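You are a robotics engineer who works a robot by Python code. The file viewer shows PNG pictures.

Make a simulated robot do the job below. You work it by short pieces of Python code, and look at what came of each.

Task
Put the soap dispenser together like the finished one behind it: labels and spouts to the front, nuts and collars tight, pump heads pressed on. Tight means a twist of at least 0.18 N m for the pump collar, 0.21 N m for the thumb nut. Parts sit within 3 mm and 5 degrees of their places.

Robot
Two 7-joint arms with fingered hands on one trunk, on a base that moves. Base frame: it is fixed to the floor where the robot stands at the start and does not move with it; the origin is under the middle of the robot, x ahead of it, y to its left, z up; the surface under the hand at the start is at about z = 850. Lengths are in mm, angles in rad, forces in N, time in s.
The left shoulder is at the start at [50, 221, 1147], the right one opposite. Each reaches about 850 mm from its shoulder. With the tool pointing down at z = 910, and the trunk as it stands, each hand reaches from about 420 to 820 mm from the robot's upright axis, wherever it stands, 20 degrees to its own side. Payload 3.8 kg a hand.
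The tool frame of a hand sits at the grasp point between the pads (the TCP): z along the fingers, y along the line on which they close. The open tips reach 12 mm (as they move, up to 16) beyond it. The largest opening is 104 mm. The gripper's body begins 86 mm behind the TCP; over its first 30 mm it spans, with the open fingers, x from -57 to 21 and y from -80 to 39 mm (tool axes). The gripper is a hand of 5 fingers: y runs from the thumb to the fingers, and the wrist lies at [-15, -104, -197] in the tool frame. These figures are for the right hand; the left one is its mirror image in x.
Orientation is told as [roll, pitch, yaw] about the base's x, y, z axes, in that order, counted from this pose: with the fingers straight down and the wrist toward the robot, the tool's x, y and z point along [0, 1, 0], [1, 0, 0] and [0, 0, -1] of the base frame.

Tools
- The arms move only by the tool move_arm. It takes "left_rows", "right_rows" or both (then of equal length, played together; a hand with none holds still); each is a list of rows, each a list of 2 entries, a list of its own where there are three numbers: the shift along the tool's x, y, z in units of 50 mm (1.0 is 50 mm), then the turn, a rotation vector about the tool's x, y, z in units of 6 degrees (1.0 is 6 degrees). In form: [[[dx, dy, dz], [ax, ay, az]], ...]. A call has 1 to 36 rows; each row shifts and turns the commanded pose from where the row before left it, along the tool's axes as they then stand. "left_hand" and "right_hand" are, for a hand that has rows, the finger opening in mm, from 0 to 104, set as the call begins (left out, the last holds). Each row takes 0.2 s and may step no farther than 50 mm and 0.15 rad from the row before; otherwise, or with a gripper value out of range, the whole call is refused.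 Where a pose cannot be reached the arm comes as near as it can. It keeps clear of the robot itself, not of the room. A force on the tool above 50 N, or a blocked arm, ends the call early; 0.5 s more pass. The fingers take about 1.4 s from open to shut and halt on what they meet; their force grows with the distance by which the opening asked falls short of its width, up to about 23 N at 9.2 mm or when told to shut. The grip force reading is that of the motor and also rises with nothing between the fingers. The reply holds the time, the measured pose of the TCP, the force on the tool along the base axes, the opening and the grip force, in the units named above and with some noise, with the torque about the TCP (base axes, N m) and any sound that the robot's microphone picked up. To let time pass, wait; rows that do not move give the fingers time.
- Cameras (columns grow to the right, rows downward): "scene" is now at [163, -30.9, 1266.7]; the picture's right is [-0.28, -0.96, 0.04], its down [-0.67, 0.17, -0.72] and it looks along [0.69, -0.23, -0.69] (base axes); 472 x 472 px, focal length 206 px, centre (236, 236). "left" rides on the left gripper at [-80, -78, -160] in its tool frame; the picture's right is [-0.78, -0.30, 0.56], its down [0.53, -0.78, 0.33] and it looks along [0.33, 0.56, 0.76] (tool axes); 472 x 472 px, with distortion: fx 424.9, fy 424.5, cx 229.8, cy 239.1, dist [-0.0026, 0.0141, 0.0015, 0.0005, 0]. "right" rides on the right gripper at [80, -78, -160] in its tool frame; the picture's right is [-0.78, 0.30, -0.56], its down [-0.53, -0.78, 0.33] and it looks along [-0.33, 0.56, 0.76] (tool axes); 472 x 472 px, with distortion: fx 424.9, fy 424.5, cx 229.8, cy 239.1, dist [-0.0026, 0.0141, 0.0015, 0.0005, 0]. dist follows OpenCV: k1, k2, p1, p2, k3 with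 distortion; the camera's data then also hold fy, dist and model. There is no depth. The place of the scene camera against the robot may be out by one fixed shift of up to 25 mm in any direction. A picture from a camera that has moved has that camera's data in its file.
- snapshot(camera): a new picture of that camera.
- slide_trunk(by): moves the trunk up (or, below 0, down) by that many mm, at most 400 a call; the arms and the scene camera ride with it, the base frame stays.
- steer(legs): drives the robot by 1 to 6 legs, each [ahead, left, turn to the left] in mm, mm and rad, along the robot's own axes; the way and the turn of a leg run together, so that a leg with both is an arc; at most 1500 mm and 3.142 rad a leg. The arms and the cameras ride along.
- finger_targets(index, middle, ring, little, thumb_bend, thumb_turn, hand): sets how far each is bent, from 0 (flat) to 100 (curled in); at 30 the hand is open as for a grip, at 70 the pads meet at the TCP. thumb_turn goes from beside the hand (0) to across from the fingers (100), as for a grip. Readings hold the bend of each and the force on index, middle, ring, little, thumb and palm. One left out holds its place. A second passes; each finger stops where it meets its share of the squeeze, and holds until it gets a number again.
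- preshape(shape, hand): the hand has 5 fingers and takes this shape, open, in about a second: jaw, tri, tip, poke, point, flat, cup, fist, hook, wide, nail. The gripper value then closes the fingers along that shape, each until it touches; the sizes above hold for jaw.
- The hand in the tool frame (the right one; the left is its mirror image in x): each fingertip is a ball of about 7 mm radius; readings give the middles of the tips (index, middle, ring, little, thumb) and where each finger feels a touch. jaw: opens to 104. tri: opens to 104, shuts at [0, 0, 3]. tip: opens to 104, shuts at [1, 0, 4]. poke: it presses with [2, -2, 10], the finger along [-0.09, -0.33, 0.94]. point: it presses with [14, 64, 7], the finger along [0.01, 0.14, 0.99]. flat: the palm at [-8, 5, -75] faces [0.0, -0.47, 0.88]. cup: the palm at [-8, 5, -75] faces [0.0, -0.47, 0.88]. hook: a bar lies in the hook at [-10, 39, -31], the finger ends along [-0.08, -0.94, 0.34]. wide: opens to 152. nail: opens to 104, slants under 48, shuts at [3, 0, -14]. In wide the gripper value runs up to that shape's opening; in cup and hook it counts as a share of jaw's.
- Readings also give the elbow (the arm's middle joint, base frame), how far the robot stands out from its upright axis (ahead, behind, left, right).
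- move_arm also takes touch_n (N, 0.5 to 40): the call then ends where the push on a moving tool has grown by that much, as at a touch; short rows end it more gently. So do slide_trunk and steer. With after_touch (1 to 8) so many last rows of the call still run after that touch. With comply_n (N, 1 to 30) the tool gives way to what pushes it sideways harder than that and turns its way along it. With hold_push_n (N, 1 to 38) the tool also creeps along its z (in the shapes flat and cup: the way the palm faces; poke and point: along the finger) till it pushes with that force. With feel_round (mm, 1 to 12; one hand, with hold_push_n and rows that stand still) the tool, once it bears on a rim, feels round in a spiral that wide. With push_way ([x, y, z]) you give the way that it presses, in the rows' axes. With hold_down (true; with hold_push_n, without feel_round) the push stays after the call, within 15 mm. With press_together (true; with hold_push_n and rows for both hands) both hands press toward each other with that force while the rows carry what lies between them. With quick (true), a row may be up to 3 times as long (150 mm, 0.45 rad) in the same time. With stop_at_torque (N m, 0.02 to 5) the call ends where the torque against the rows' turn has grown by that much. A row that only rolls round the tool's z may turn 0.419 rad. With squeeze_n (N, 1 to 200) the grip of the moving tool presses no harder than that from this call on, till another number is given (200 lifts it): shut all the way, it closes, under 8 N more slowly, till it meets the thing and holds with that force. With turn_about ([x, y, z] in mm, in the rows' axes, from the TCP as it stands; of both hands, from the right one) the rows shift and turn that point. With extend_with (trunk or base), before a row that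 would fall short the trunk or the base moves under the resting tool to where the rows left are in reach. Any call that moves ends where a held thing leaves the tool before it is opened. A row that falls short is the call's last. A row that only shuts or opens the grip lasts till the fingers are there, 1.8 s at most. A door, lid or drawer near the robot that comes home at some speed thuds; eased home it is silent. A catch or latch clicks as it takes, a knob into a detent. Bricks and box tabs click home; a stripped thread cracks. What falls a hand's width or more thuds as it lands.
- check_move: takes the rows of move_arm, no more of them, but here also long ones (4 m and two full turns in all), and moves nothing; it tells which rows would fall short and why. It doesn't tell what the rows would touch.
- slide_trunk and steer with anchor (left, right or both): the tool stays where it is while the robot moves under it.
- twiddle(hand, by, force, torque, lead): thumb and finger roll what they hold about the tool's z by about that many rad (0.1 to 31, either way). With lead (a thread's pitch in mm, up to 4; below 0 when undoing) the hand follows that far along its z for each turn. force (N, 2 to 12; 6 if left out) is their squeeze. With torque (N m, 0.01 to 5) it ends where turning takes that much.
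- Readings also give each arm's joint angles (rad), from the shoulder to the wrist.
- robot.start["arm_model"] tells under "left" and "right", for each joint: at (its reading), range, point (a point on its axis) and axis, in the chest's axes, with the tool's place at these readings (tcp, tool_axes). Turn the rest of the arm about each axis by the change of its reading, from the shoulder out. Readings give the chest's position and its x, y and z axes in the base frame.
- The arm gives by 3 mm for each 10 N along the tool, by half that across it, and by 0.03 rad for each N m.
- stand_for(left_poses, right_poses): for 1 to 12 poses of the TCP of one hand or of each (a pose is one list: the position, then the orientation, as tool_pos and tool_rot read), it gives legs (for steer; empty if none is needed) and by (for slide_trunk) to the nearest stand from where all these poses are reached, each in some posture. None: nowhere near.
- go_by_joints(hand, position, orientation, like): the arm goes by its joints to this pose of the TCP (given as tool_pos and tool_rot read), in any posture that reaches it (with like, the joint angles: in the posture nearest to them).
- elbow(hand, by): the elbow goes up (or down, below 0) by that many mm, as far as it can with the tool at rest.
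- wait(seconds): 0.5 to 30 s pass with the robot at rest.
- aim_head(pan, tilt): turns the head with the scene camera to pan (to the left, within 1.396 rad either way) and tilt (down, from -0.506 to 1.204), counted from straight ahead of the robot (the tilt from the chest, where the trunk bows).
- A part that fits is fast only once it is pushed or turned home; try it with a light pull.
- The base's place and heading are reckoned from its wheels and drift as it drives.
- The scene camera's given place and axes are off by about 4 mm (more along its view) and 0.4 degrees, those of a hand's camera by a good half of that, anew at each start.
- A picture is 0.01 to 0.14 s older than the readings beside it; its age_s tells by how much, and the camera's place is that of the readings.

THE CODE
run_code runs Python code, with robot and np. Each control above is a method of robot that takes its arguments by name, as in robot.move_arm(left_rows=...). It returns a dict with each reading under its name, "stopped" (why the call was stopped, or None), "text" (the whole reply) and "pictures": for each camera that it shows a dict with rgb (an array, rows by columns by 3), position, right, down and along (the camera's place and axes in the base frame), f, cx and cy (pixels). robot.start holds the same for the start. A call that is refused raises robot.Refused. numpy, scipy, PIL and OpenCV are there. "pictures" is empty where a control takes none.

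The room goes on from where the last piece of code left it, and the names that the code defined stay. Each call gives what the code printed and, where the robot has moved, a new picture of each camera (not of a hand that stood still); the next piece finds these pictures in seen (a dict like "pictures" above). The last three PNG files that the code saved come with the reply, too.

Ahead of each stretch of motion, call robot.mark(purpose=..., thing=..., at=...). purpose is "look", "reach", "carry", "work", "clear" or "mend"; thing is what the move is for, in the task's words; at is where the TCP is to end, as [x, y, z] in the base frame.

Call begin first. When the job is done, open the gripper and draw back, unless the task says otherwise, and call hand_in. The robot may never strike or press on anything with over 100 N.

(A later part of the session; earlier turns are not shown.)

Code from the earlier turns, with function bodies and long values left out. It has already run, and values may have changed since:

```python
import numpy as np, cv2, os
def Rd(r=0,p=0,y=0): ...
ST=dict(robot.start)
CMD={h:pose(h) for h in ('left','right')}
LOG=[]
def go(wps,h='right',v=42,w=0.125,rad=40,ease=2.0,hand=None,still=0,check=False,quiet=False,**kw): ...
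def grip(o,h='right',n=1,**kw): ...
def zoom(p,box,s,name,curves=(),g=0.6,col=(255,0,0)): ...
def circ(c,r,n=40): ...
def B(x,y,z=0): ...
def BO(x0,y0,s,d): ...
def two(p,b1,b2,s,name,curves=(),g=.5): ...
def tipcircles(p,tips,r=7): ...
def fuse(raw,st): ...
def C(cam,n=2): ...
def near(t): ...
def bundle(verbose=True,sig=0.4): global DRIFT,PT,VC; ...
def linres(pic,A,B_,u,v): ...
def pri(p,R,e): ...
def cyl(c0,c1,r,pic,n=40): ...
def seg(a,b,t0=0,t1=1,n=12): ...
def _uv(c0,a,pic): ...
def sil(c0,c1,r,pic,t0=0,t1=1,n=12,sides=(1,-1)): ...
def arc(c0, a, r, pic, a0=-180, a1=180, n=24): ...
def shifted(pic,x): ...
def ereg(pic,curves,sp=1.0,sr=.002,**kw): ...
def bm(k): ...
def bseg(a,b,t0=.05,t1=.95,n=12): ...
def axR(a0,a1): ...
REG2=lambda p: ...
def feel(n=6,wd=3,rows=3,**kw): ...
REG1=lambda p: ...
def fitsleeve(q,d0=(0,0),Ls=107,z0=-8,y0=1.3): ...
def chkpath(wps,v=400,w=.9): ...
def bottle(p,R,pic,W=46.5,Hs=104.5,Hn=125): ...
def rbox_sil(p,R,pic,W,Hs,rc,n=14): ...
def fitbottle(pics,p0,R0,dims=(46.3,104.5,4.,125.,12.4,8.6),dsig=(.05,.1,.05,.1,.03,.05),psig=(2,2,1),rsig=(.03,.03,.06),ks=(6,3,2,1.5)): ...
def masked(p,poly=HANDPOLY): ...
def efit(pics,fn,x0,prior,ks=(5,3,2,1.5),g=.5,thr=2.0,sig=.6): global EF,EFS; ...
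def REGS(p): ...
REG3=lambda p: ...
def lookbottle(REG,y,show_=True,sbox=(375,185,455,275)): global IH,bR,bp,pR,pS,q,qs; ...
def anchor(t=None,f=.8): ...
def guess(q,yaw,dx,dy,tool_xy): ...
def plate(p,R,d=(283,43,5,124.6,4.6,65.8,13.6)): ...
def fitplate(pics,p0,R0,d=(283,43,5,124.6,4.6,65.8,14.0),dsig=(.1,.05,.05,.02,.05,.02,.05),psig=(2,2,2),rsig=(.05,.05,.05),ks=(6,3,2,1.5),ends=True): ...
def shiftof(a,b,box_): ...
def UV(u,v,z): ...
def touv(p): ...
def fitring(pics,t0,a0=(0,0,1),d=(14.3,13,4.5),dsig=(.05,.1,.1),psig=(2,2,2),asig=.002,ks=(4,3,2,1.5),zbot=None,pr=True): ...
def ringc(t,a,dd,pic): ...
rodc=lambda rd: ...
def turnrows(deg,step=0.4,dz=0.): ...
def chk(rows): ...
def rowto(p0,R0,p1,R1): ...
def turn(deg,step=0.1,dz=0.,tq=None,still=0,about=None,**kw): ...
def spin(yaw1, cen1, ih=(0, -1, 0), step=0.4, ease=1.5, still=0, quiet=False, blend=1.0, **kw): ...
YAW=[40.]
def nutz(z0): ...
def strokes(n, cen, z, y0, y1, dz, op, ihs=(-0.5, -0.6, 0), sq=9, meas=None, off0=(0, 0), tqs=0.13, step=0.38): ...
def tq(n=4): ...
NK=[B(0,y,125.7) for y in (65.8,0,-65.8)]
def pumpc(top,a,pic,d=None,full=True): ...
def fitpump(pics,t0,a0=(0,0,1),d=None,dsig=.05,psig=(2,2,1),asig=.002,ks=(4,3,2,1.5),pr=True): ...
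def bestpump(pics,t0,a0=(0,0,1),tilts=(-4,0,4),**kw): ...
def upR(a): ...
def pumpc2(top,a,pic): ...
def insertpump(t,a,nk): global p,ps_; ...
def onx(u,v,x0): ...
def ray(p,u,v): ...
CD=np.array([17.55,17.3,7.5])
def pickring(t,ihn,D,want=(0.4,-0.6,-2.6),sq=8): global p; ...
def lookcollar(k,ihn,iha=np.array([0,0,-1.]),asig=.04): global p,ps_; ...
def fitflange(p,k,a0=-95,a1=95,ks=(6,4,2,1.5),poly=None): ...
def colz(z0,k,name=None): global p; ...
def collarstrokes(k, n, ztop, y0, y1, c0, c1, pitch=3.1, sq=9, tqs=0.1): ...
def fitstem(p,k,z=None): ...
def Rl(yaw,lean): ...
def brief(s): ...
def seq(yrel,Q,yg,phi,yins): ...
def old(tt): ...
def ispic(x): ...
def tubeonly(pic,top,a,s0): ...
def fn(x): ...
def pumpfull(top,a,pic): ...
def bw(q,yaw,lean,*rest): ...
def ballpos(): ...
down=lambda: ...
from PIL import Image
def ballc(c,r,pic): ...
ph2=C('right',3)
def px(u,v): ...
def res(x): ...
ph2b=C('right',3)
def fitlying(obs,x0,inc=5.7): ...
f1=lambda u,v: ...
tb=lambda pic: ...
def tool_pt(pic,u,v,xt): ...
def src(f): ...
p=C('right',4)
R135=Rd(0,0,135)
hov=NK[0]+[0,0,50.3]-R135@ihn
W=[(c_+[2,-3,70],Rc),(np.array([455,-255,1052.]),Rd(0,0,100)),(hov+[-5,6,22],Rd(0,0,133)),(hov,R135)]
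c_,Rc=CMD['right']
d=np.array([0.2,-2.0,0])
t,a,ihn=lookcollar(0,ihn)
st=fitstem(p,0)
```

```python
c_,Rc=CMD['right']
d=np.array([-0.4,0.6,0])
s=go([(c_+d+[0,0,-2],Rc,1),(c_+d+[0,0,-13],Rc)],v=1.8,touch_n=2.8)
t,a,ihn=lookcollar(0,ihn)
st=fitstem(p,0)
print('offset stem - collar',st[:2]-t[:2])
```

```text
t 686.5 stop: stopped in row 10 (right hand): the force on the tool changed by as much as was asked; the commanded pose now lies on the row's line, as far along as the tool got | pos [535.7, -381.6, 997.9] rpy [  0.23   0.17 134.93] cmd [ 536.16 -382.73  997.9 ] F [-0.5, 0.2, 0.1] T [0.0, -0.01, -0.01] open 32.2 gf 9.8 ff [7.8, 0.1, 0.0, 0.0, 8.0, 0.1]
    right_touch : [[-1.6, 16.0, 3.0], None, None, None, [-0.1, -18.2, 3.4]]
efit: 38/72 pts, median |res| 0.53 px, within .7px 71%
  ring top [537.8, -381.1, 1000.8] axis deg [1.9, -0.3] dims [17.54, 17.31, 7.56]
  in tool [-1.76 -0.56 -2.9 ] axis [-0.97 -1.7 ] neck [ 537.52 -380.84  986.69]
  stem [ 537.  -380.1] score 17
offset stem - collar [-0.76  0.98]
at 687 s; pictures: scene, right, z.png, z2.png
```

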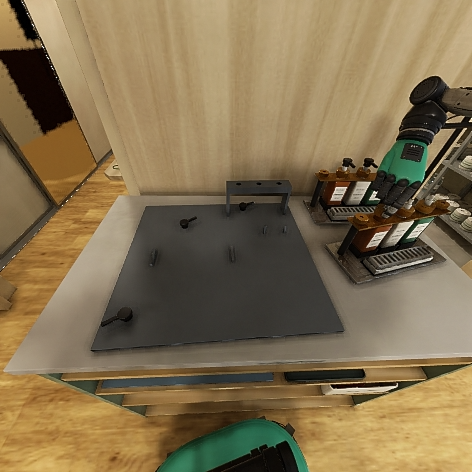

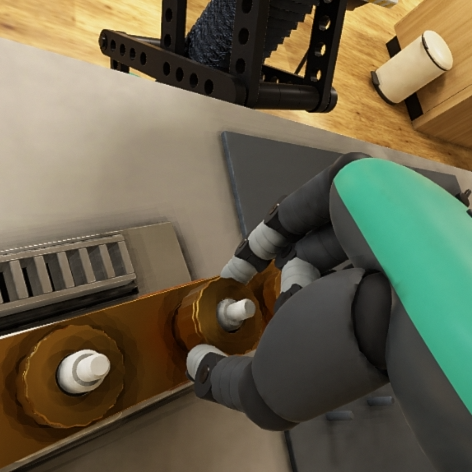

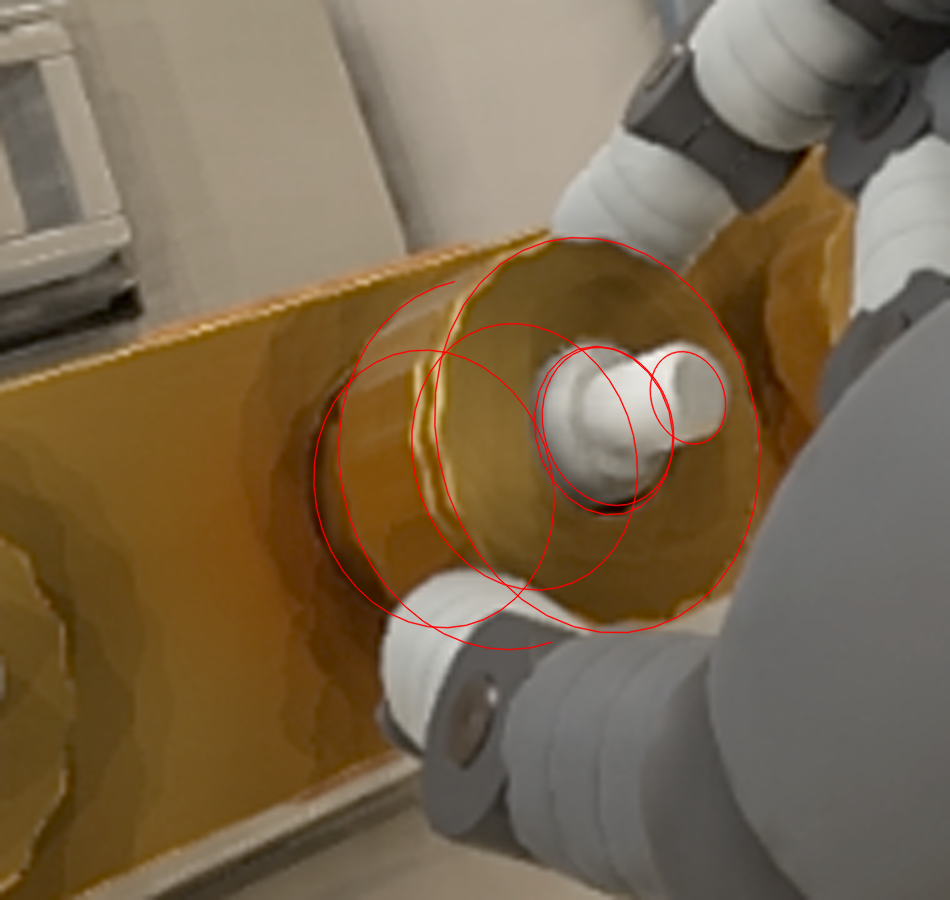

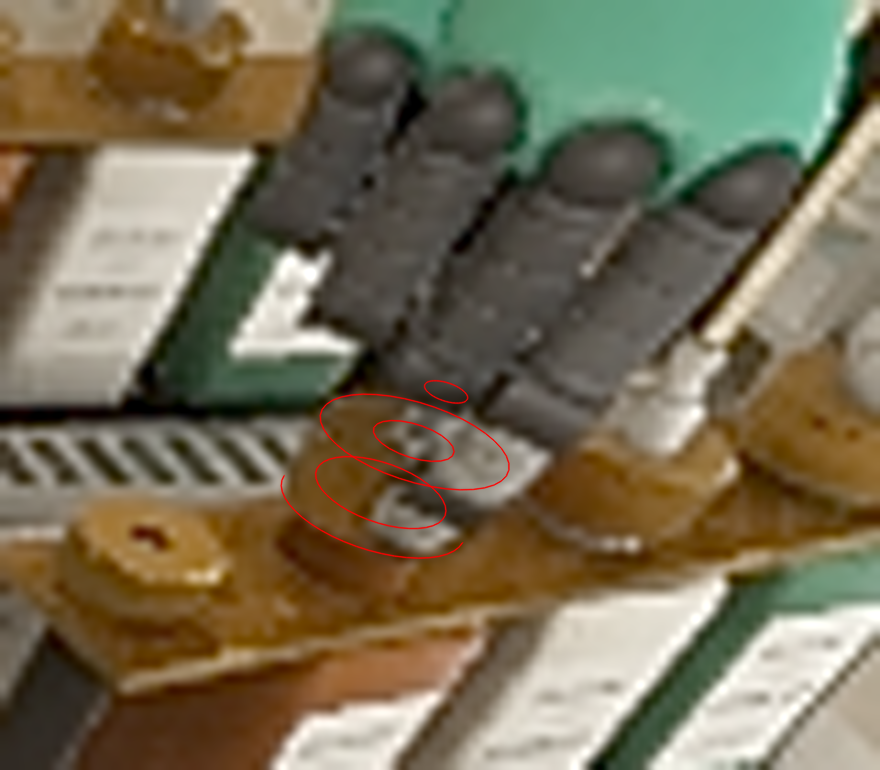

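```python
YAW[0]=135.0
c_,Rc=CMD['right']
robot.mark(purpose='work',thing='pump collar',at=[537,-381,988])
r=spin(-145,np.r_[537.4,-381.0,c_[2]-3.5],ih=(-1.6,-0.5,0),step=0.3,stop_at_torque=0.1)
t=colz(998,0,'r.png')
st=fitstem(p,0)
```

```text
t 690.6 stop: None | pos [538.4, -381.6, 996.0] rpy [  -0.06   -0.11 -145.3 ] cmd [ 537.91 -382.6   994.4 ] F [3.9, -1.3, 3.3] T [-0.02, -0.01, 0.0] open 33.2 gf 9.1 ff [7.9, 0.0, 0.1, 0.1, 9.0, 0.0]
    right_touch : [[-1.7, 17.4, 3.2], None, None, None, [1.0, -17.9, 1.5]]
    centre seen by arm [ 537.9 -380.   996. ] yaw -145.3
   collar top [ 537.8 -380.2  997.7] in tool [-1.65 -0.42 -1.94] score 16
  stem [ 537.6 -380. ] score 14
at 691 s; pictures: scene, right, r.png
```

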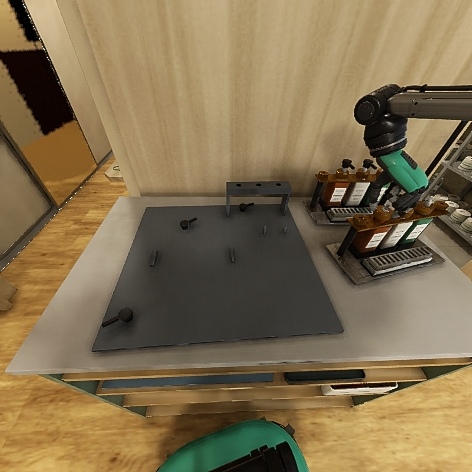

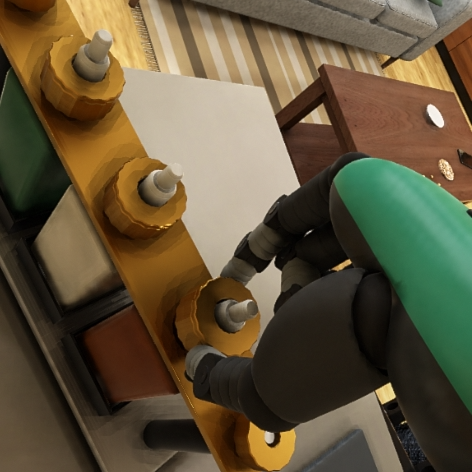

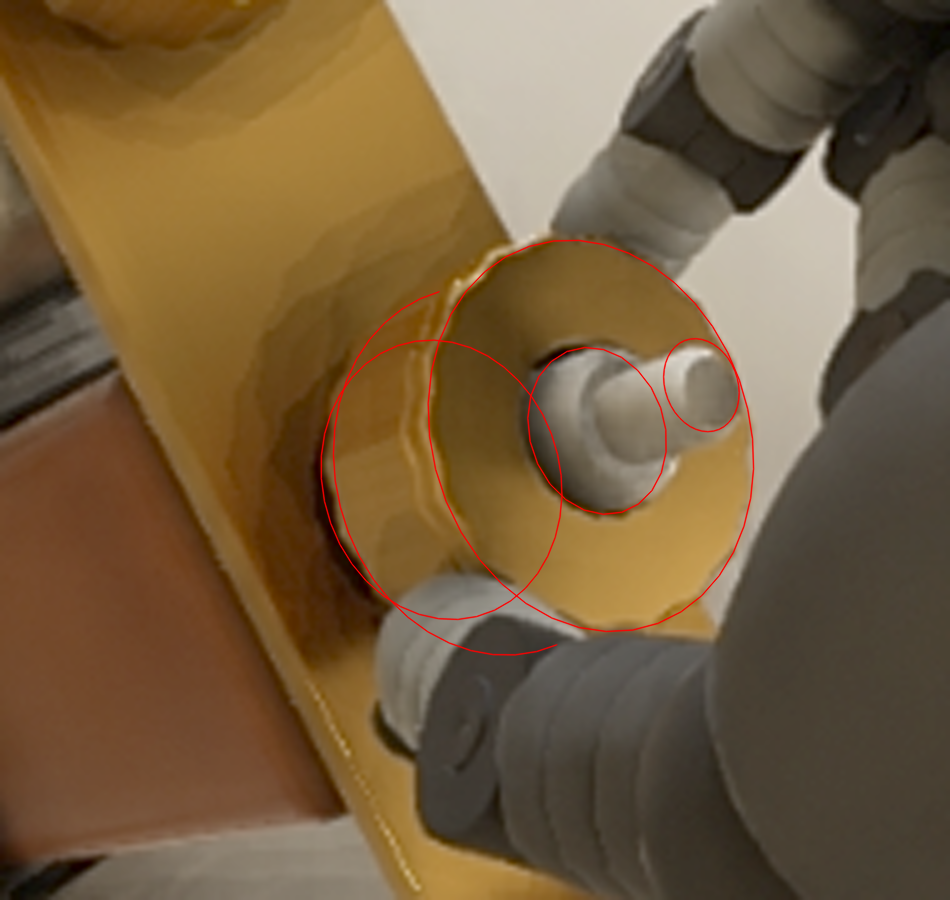

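```python
c0=np.array([538.6,-381.5]); c1=np.array([538.0,-381.2])
r=grip(46,n=1)
r=spin(135,np.r_[c0,998.2-3.6],ih=(0.3,-0.3,0),step=0.41,ease=1)
t=colz(998.2,0,'r.png')
```

```text
t 692.9 stop: None | pos [538.9, -381.7, 995.8] rpy [  -0.06   -0.34 -145.42] cmd [ 537.91 -382.6   994.4 ] F [-0.7, -0.4, 0.7] T [-0.02, 0.05, -0.01] open 46.1 gf 0.1 ff [0.1, 0.1, 0.1, 0.1, 0.1, 0.0]
    left_mean force : [-0.12, 0.1, -0.16]
    right_mean force : [0.22, 0.04, 0.61]
    tips [[0.1, 30.1, 4.1], [-9.2, -2.8, -48.2], [-25.4, -7.0, -55.7], [-36.8, -8.9, -62.1], [-0.5, -30.1, 3.2]]
t 696.1 stop: None | pos [538.5, -380.3, 993.7] rpy [  0.06  -0.17 134.82] cmd [ 538.6  -381.08  994.6 ] F [0.4, 0.0, 0.1] T [0.02, -0.03, -0.05] open 46.5 gf 0.0 ff [0.1, 0.1, 0.0, 0.0, 0.0, 0.0]
    centre seen by arm [ 538.5 -380.7  993.7] yaw 134.8
   collar top [ 539.4 -381.7  998.8] in tool [ 0.28 -0.77 -4.22] score 17
at 696 s; pictures: scene, right, r.png
```

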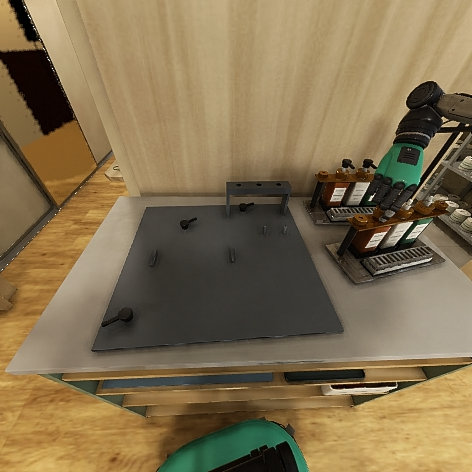

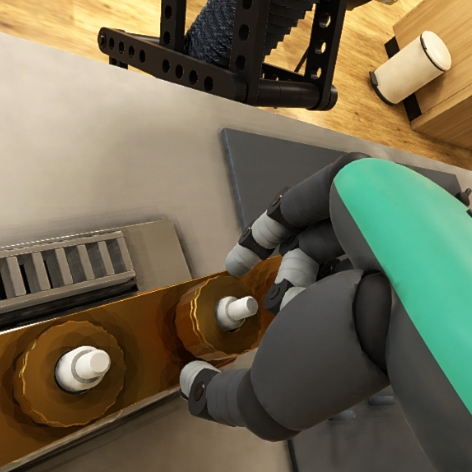

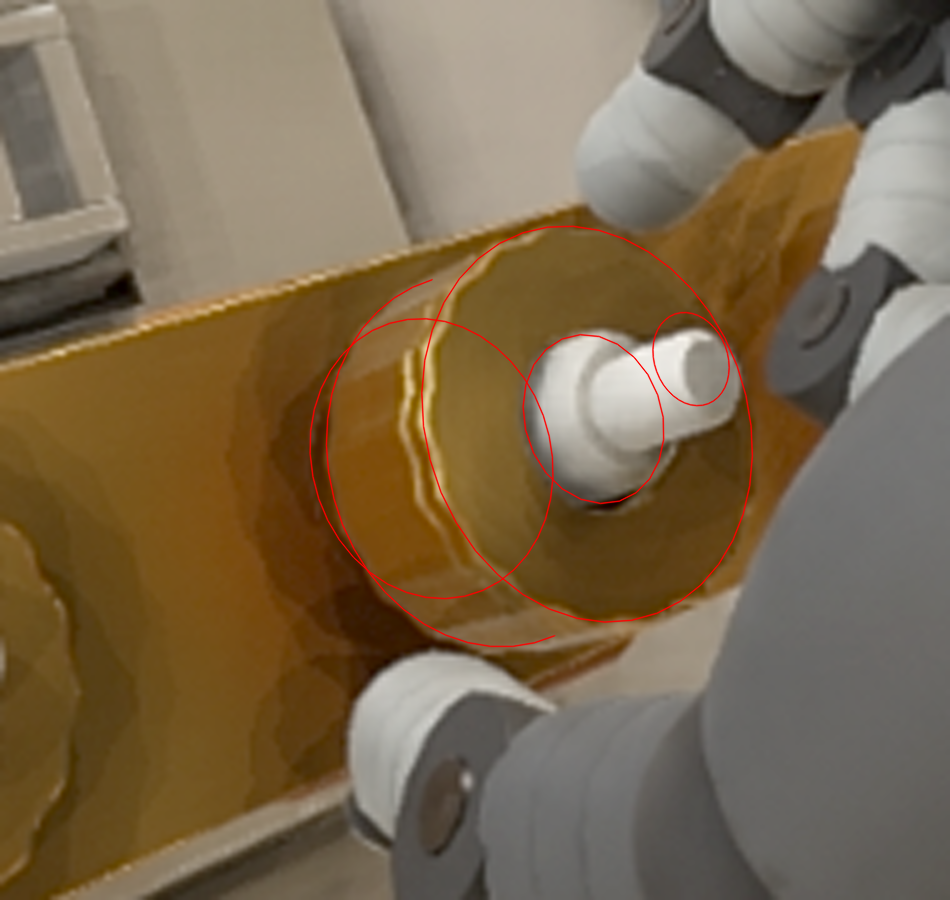

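```python
r,ztop=collarstrokes(0,2,998.3,138,-153,c0,c1)
print(ztop)
t=colz(ztop,0,'r.png')
```

```text
t 697.2 stop: None | pos [538.4, -380.1, 993.2] rpy [  0.06  -0.23 134.93] cmd [ 538.6  -381.08  994.6 ] F [0.1, 1.9, 1.0] T [-0.01, -0.02, 0.01] open 34.0 gf 9.4 ff [5.7, 0.0, 0.0, 0.0, 5.2, 0.0]
    left_mean force : [-0.05, -0.06, -0.13]
    right_mean force : [0.04, 0.49, 0.08]
    right_touch : [[-0.4, 17.1, 3.7], None, None, None, [0.6, -18.9, 3.4]]
    tips [[0.9, 21.6, 3.7], [-8.7, -3.3, -48.6], [-25.3, -7.5, -58.5], [-36.1, -7.7, -64.4], [0.1, -23.8, 3.6]]
t 701.0 stop: None | pos [537.2, -379.3, 990.9] rpy [   0.34    0.   -153.21] cmd [ 537.6  -381.07  992.09] F [-0.5, 1.1, 1.0] T [-0.01, 0.0, 0.0] open 31.5 gf 8.6 ff [7.5, 0.0, 0.0, 0.0, 6.7, 0.0]
    right_touch : [[1.9, 17.0, 4.7], None, None, None, [-0.4, -18.0, 2.3]]
    centre seen by arm [ 537.6 -379.4  990.9] yaw -153.2
t 702.5 stop: None | pos [537.7, -379.5, 991.4] rpy [   0.34   -0.11 -153.09] cmd [ 537.6  -381.07  992.09] F [-0.4, -0.2, -1.1] T [-0.02, 0.01, 0.01] open 45.6 gf 0.1 ff [0.0, 0.0, 0.0, 0.0, 0.1, 0.0]
    left_mean force : [-0.27, 0.19, 0.02]
    right_mean force : [-0.4, 0.06, 0.11]
    tips [[-0.3, 31.2, 4.0], [-8.2, -3.8, -47.9], [-25.3, -7.0, -57.5], [-36.8, -7.6, -62.8], [0.4, -30.8, 2.9]]
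   collar top [ 536.2 -382.1  994. ] in tool [ 1.2   0.52 -2.74] score 15
t 707.2 stop: None | pos [537.4, -381.4, 991.2] rpy [  0.29  -0.29 137.97] cmd [ 538.58 -381.08  992.19] F [-1.1, 0.1, -0.1] T [-0.01, -0.02, -0.04] open 31.3 gf 9.0 ff [6.5, 0.0, 0.0, 0.1, 5.7, 0.0]
    left_mean force : [-0.08, -0.07, 0.06]
    right_mean force : [-0.2, 0.37, 0.08]
    right_touch : [[0.0, 16.8, 3.9], None, None, None, [-0.9, -18.9, 2.7]]
    tips [[0.3, 21.8, 3.7], [-7.9, -3.3, -49.2], [-25.4, -7.0, -57.7], [-35.8, -8.3, -64.5], [-0.2, -23.2, 3.6]]
t 711.0 stop: None | pos [536.7, -380.7, 987.7] rpy [   0.06    0.   -153.27] cmd [ 537.6  -381.07  989.69] F [1.2, -0.5, 2.0] T [-0.03, 0.02, 0.04] open 28.9 gf 8.9 ff [8.4, 0.0, 0.0, 0.1, 8.5, 0.0]
    right_touch : [[0.6, 17.1, 4.1], None, None, None, [-0.9, -18.4, 2.2]]
    centre seen by arm [ 537.1 -380.8  987.7] yaw -153.3
t 712.5 stop: None | pos [537.8, -381.1, 987.8] rpy [  -0.11   -0.06 -152.98] cmd [ 537.6  -381.07  989.69] F [-0.4, 0.0, 0.5] T [0.0, -0.03, -0.02] open 45.4 gf 0.0 ff [0.0, 0.0, 0.1, 0.0, 0.0, 0.0]
    left_mean force : [0.03, -0.16, 0.07]
    right_mean force : [0.03, -0.02, 0.95]
    tips [[-0.1, 29.9, 4.2], [-7.8, -3.8, -47.8], [-24.9, -7.0, -55.9], [-36.1, -7.4, -63.0], [0.0, -31.1, 3.4]]
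   collar top [ 537.5 -381.7  993.2] in tool [ 1.43  0.04 -5.21] score 16
992.8151609178155
   collar top [ 537.5 -382.   993.5] in tool [ 1.61 -0.09 -5.51] score 15
at 716 s; pictures: scene, right, r.png
```

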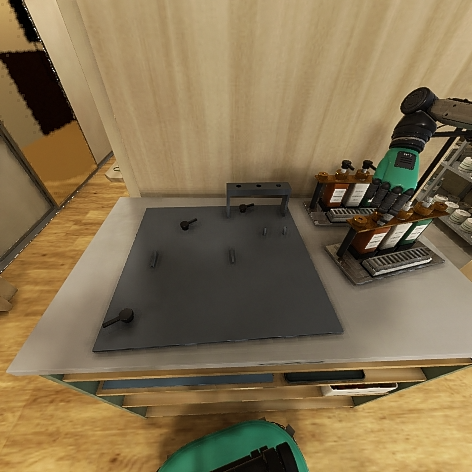

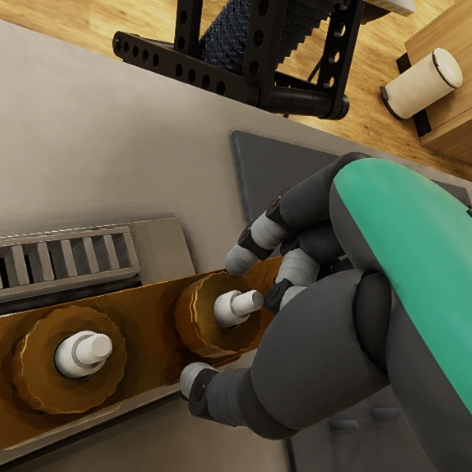

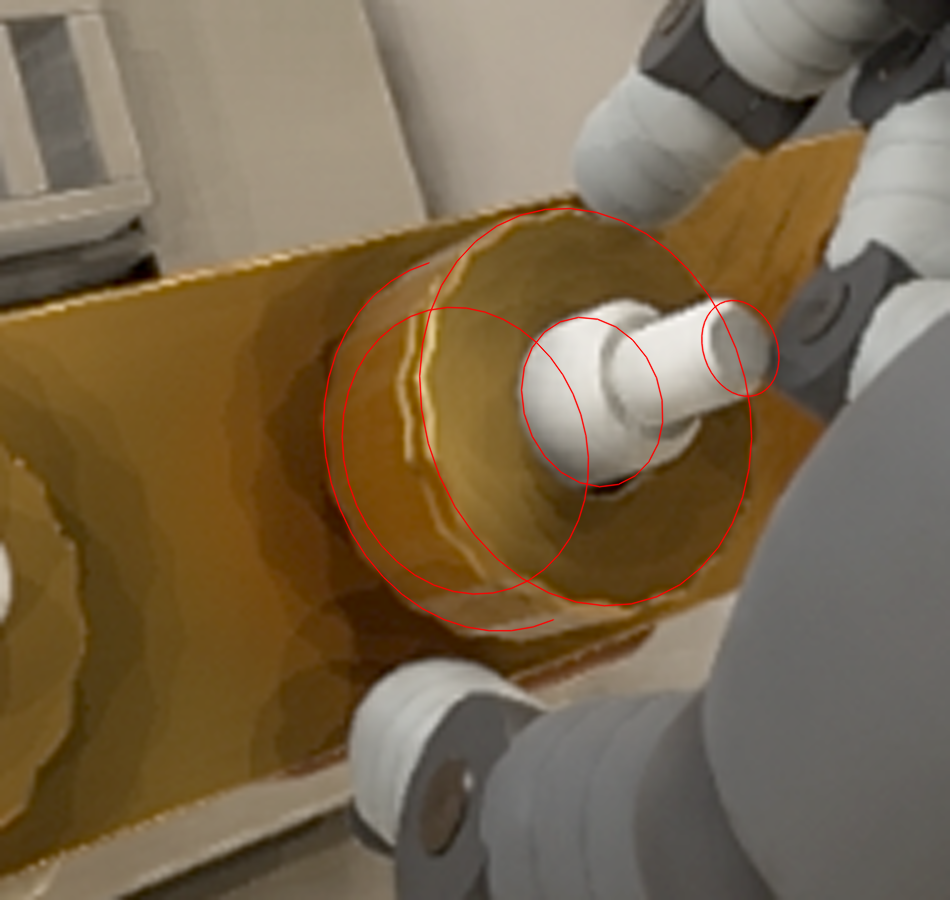

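```python
c_,Rc=CMD['right']
r=go([(c_+Rc@np.array([0.9,0.1,-0.8]),Rc)],v=4,hand=0,still=3,squeeze_n=16)
z=CMD['right'][0][2]-2.3
r=spin(-154,np.r_[c1,z],ih=(0.3,-0.3,0),step=0.18,stop_at_torque=0.21)
print(ST['right_torque'])
```

```text
t 717.0 stop: None | pos [537.4, -381.4, 988.1] rpy [  0.06  -0.23 137.85] cmd [ 537.9  -381.68  989.59] F [-0.1, -0.2, -0.1] T [0.03, -0.02, -0.03] open 28.7 gf 16.4 ff [15.0, 0.1, 0.0, 0.0, 14.8, 0.0]
    left_mean force : [0.33, 0.17, 0.13]
    right_mean force : [-0.22, 0.72, 0.19]
    right_touch : [[0.0, 16.3, 3.4], None, None, None, [-0.8, -18.3, 3.3]]
t 723.1 stop: stopped in row 27 (right hand): the torque grew by the amount asked; the commanded pose is now the measured one | pos [537.6, -381.2, 985.3] rpy [   0.74   -0.17 -121.64] cmd [ 537.6 -381.2  985.3] F [1.3, -1.2, 0.8] T [0.02, -0.02, 0.25] open 27.4 gf 15.7 ff [16.8, 0.1, 0.0, 0.0, 16.2, 0.0]
    right_touch : [[0.3, 16.0, 4.2], None, None, None, [-1.6, -17.8, 1.5]]
    centre seen by arm [ 538.  -381.1  985.3] yaw -121.6
[0.02, -0.02, 0.25]
at 723 s; pictures: scene, right
```

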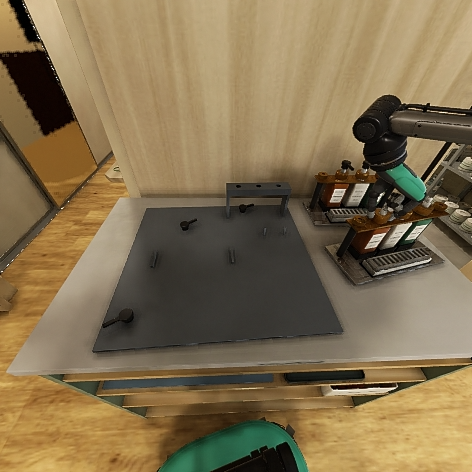

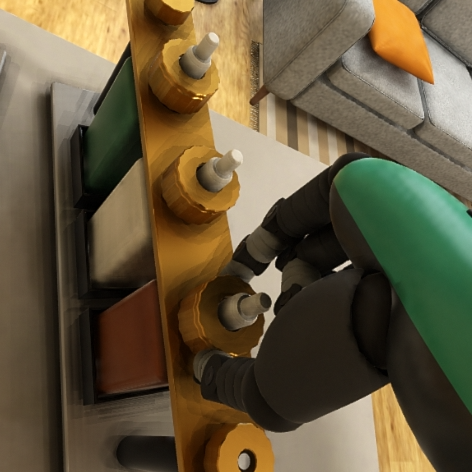

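```python
m=tq(3)
t=colz(991,0,'r.png')
ph_after=p
```

```text
Tz [0.25, 0.21, 0.29, 0.27] mean 0.255
   collar top [ 538.7 -380.1  992.2] in tool [-0.47 -1.71 -6.6 ] score 12
at 725 s; pictures: scene, r.png
```

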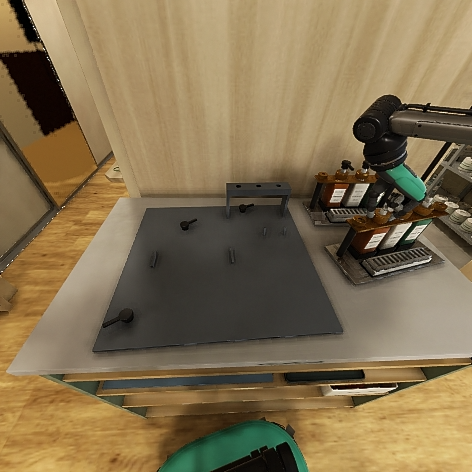

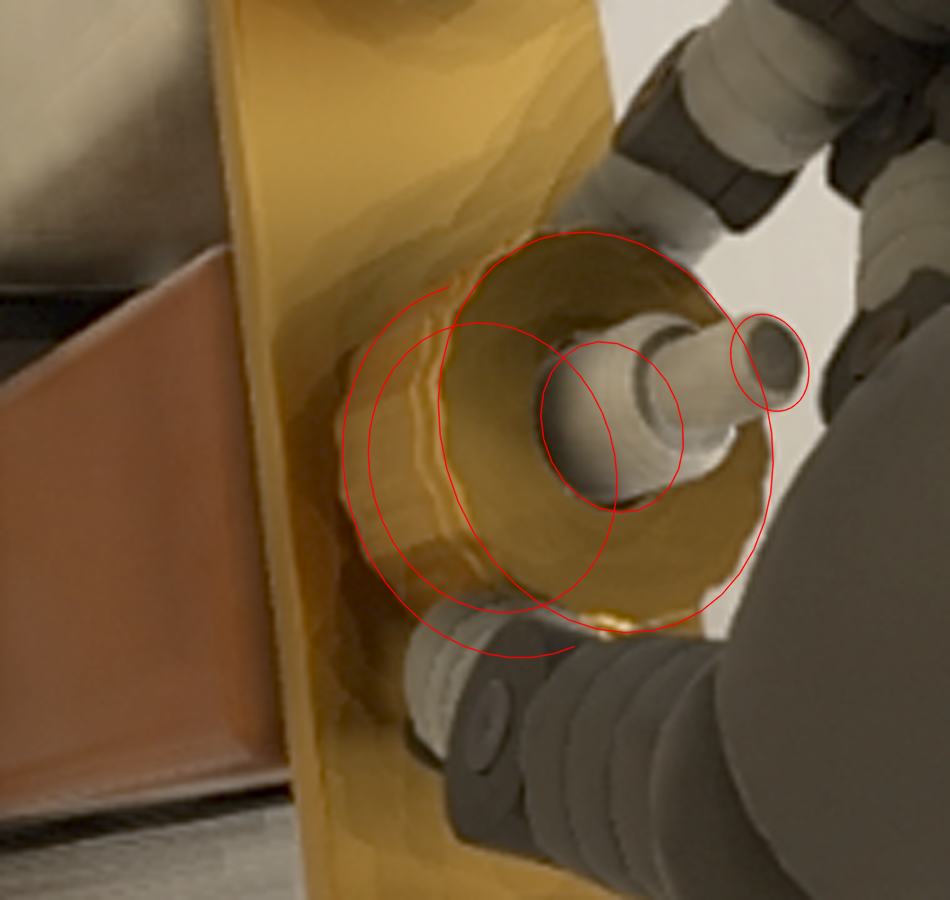

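```python
def headc(top,hd,pic,R1=12.5,H1=8,R2=8,H2=20,L=43,w=3.5,z0=-1.5,z1=-8):
    top=np.array(top,float); e=np.array([np.cos(np.radians(hd)),np.sin(np.radians(hd)),0]); n=np.array([-e[1],e[0],0]); Z=np.array([0,0,1.])
    cs=[circ(top,R1),arc(top-H1*Z,Z,R1,pic,-90,90),arc(top-H2*Z,Z,R2,pic,-90,90)]
    for s_ in (1,-1):
        for z in (z0,z1): cs.append(seg(top+R1*e+s_*w*n+z*Z,top+L*e+s_*w*n+z*Z))
    return cs
h2=np.array([787.4,-125.5,878.6])
zoom(ph2b,(15,90,115,175),9,'a.png',g=0.45,curves=headc(h2,-94,ph2b))
zoom(ph2b,(15,90,115,175),9,'b.png',g=0.4)
zoom(ph2,(0,360,100,472),8,'c.png',g=0.4,curves=headc(h2,-94,ph2))
```

```text
at 725 s; pictures: a.png, b.png, c.png
```

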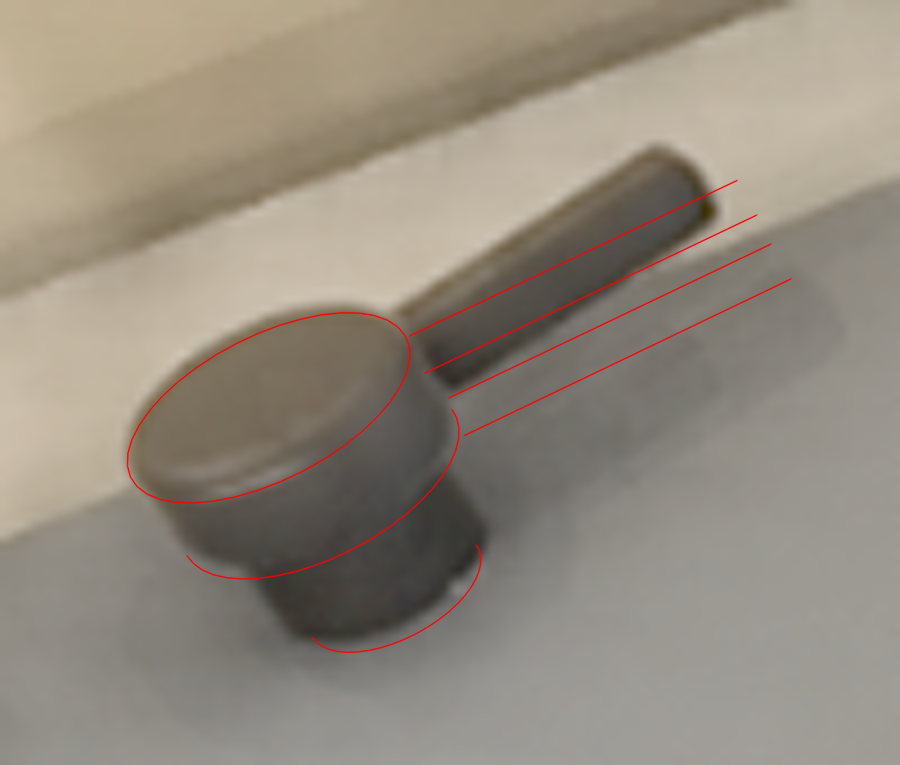

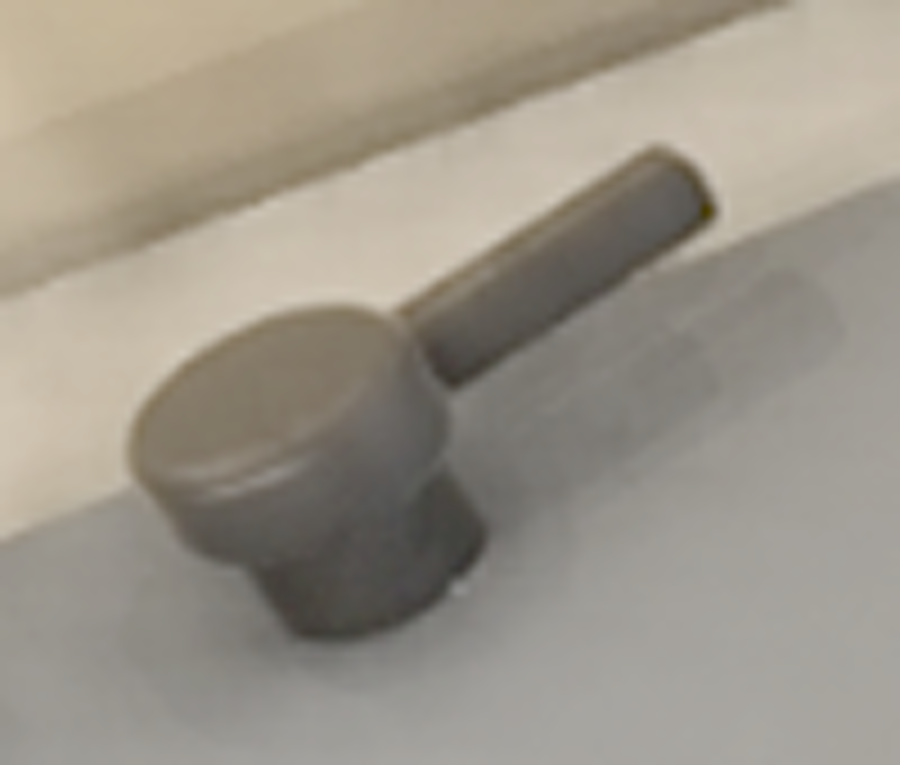

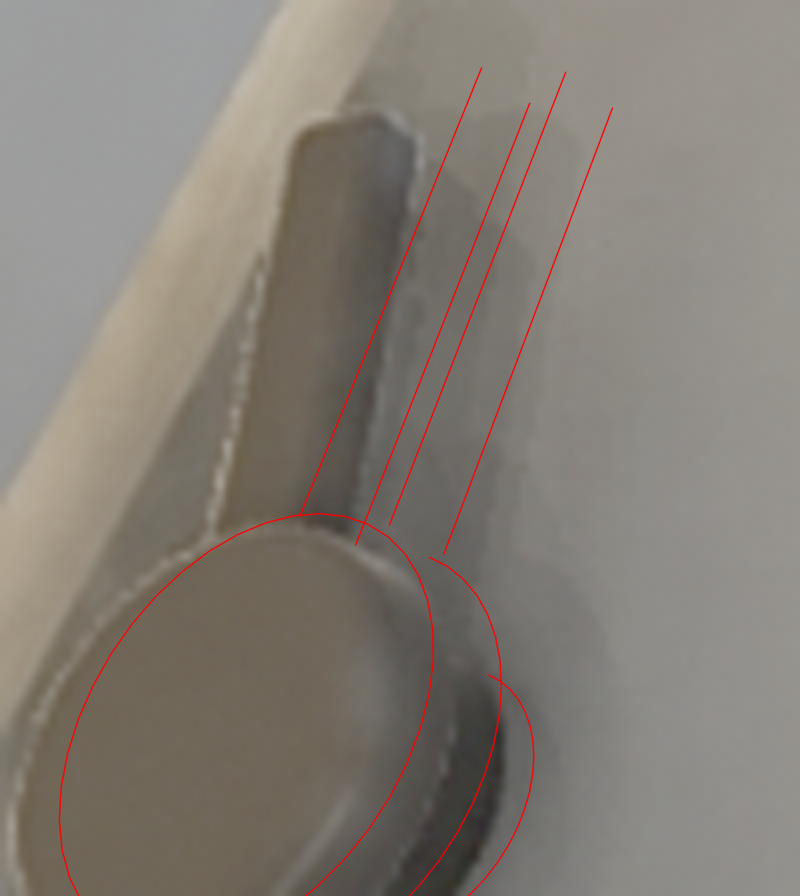

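```python
Z=np.array([0,0,1.])
HD=np.array([12.0,8.5,8.0,19.0,3.6,-4.5,42.0])  # R1,H1,R2,H2,spout r,spout z,L
def headc(top,hd,pic,D=None,a=Z,tipc=True):
    R1,H1,R2,H2,rs,zs,L=HD if D is None else D
    top=np.array(top,float); a=np.array(a,float)/np.linalg.norm(a)
    e=np.array([np.cos(np.radians(hd)),np.sin(np.radians(hd)),0]); e=e-(e@a)*a; e/=np.linalg.norm(e)
    cs=[arc(top-0.5*a,a,R1-0.4,pic,100,260,16),arc(top-H1*a,a,R1-0.2,pic,-80,80,16),arc(top-H2*a,a,R2,pic,-75,75,12)]
    cs+=sil(top-1.5*a,top-(H1-1)*a,R1,pic,0,1,4)
    cs+=sil(top+zs*a+(R1+4)*e,top+zs*a+(L-2)*e,rs,pic,0,1,12)
    if tipc:
        c=top+zs*a+L*e; w=pic['position']-c; v=w-(w@e)*e; v/=np.linalg.norm(v); u=np.cross(e,v); sg=1 if w@e<0 else -1
        th=np.radians(np.linspace(-45,45,5))[:,None]; cs.append(c+(rs-.3)*(sg*np.cos(th)*v+np.sin(th)*u))
    return cs
pics=[ph2b,ph2]
def fn(x): return [(i,c_) for i,pic in enumerate(pics) for c_ in headc(x[:3]+(x[11:14] if i else 0),x[3],pic,x[4:11])]
x0=np.r_[790,-125.5,878.0,-80,HD,0,0,0]
x=efit(pics,fn,x0,lambda x:np.r_[(x[:3]-x0[:3])/[4,4,1],(x[3]+80)/10,(x[4:11]-HD)/2,x[11:14]/1.5],ks=(6,4,3,2,1.5),thr=1.2)
print(x)
zoom(ph2b,(15,90,115,175),9,'a.png',g=0.45,curves=headc(x[:3],x[3],ph2b,x[4:11]))
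zoom(ph2,(0,360,100,472),8,'c.png',g=0.4,curves=headc(x[:3]+x[11:14],x[3],ph2,x[4:11]))
```

```text
efit: 141/162 pts, median |res| 0.16 px, within .7px 94%
[ 791.29 -125.63  878.16  -78.01   12.79    8.36    9.58   19.51    4.12   -4.95   41.01   -0.04    0.53   -0.52]
at 725 s; pictures: a.png, c.png
```

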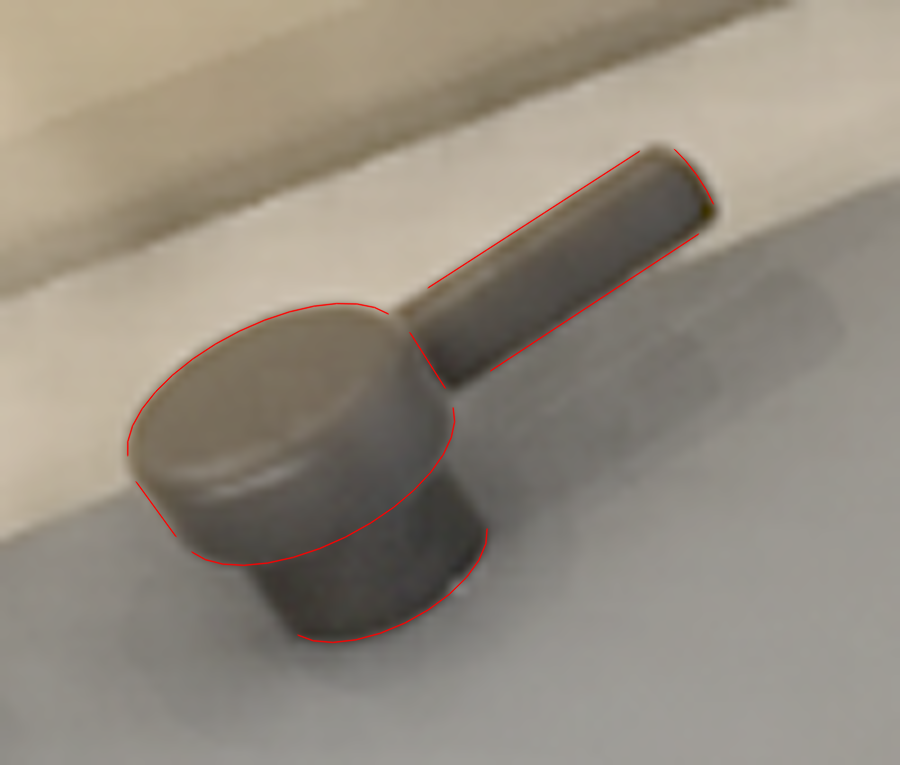

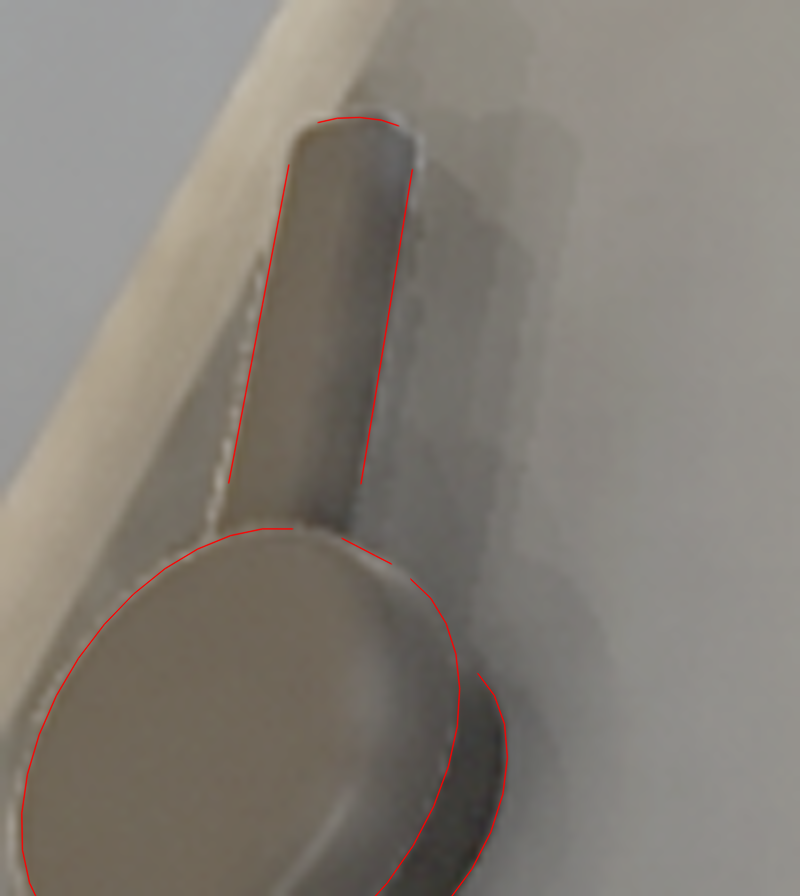

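```python
H2top=np.array([791.3,-125.4,877.9]); H2hd=-78.0
HD=np.array([12.7,8.4,9.5,19.5,4.1,-4.95,41.0])
cands=[(i,r_) for i,r_ in enumerate(LOG[-40:]) if isinstance(r_,dict)] if isinstance(LOG,list) else None
print(type(LOG),len(LOG), type(LOG[-1]))
pp=ph2   # opening 9
Image.fromarray(pp['rgb']).crop((170,130,472,472)).resize((906,1026),Image.LANCZOS).save('a.png')
ps=C('scene',4)
zoom(ps,(215,170,305,230),10,'s.png',g=0.6,curves=[seg([763.8,-65.3,963.5],[729.4,-250.4,963.5]),seg([763.8,-65.3,963.5],[763.8,-65.3,858]),seg([762.2,-74.1,942],[762.2,-74.1,858]),seg([729.4,-250.4,963.5],[729.4,-250.4,858]),seg([731,-241.6,942],[731,-241.6,858])]+headc(H2top,H2hd,ps))
zoom(ph2b,(0,0,260,170),4,'b.png',g=0.6,curves=[seg([763.8,-65.3,942],[729.4,-250.4,942]),seg([762.2,-74.1,942],[762.2,-74.1,858]),seg([762.2,-74.1,858],[798.6,-80.9,858]),seg([729.4,-250.4,963.5],[729.4,-250.4,858]),seg([731,-241.6,942],[731,-241.6,858]),seg([731,-241.6,858],[767.4,-248.4,858])])
```

```text
<class 'list'> 286 <class 'dict'>
at 725 s; pictures: a.png, s.png, b.png
```

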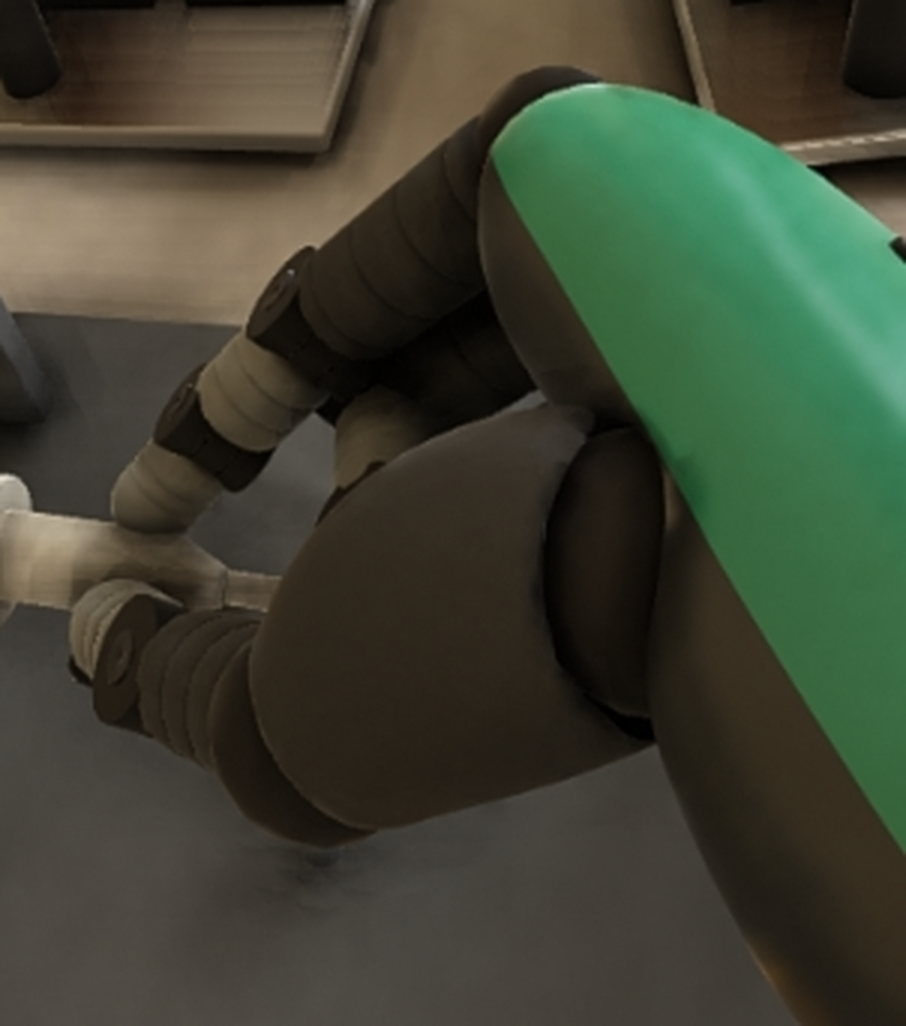

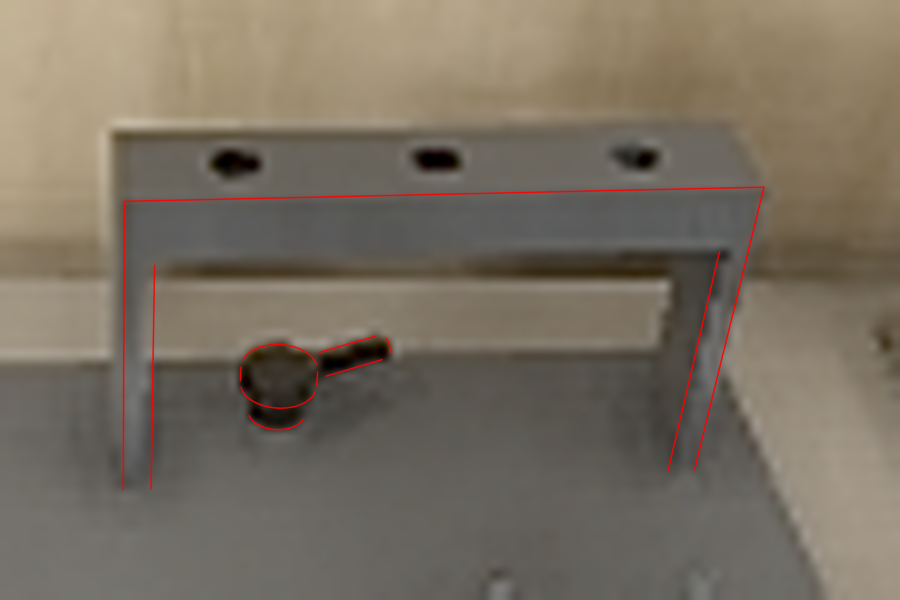

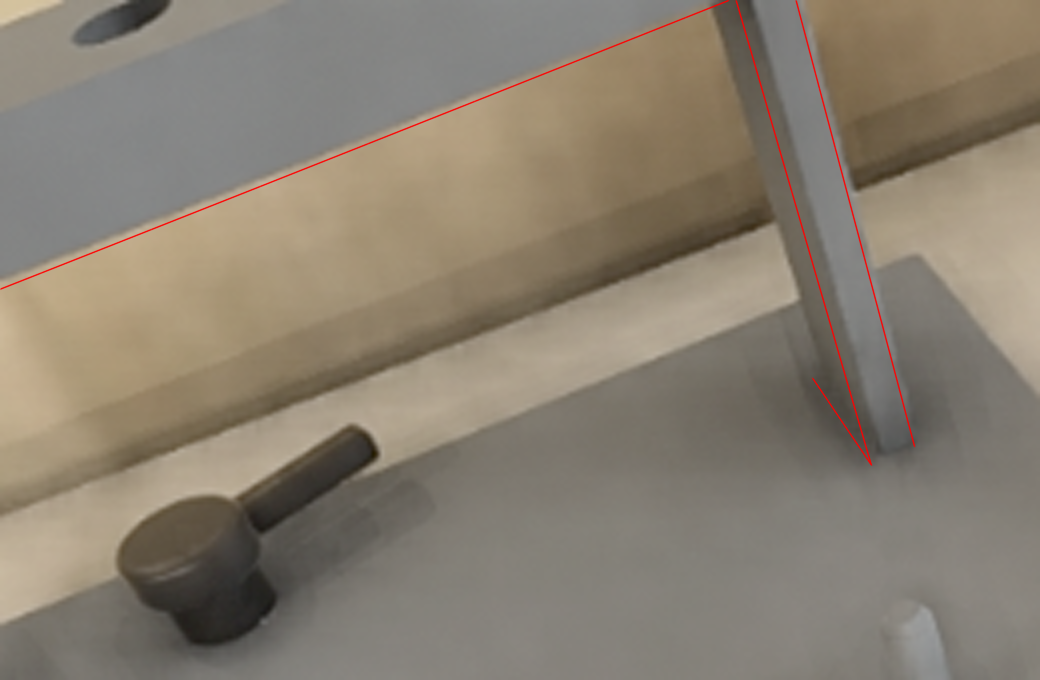

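```python
cam_p=np.array([80,-78,-160.]); 
def tray(pic,u,v):
    tp,tR=pic['tool']; d=ray(pic,u,v); d=np.array(d[1] if isinstance(d,tuple) else d); d=tR.T@d; return tR.T@(pic['position']-tp),d/np.linalg.norm(d)
def tpt(pic,u,v,xt,rp=0):
    o,d=tray(pic,u,v); k=(xt-o[0])/d[0]; return o+k*d,rp*k/425
for nm,(u,v,xt,rp) in dict(ipdisc=(120,655,8,0),link=(200,690,1,75),mcp=(330,715,2,125),meta=(420,620,4,200),cmc=(620,575,4,150)).items():
    print(nm,tpt(ph2,170+u/3,130+v/3,xt,rp/3))
idx=[i for i,r_ in enumerate(LOG) if r_.get('pictures') and 'right' in r_['pictures'] and 30<r_.get('right_opening',0)<48][-12:]
print([(i,LOG[i]['right_opening']) for i in idx])
pq=ph_after
Image.fromarray(pq['rgb']).crop((170,130,472,472)).resize((906,1026),Image.LANCZOS).save('a.png')
print(ST['right_fingertips'])
```

```text
ipdisc (array([  8.  , -22.85, -13.67]), np.float64(0.0))
link (array([  1.  , -25.69, -23.82]), np.float64(9.709993411999706))
mcp (array([  2.  , -32.49, -52.2 ]), np.float64(13.725001080569934))
meta (array([  4.  , -24.89, -65.56]), np.float64(20.704381475611953))
cmc (array([  4.  , -24.88, -89.67]), np.float64(13.696986463701334))
[]
[[0.0, 20.1, 4.5], [-7.7, -2.5, -58.9], [-24.8, -4.5, -66.1], [-36.6, -4.6, -70.0], [-1.6, -23.2, 3.0]]
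at 725 s; pictures: a.png
```

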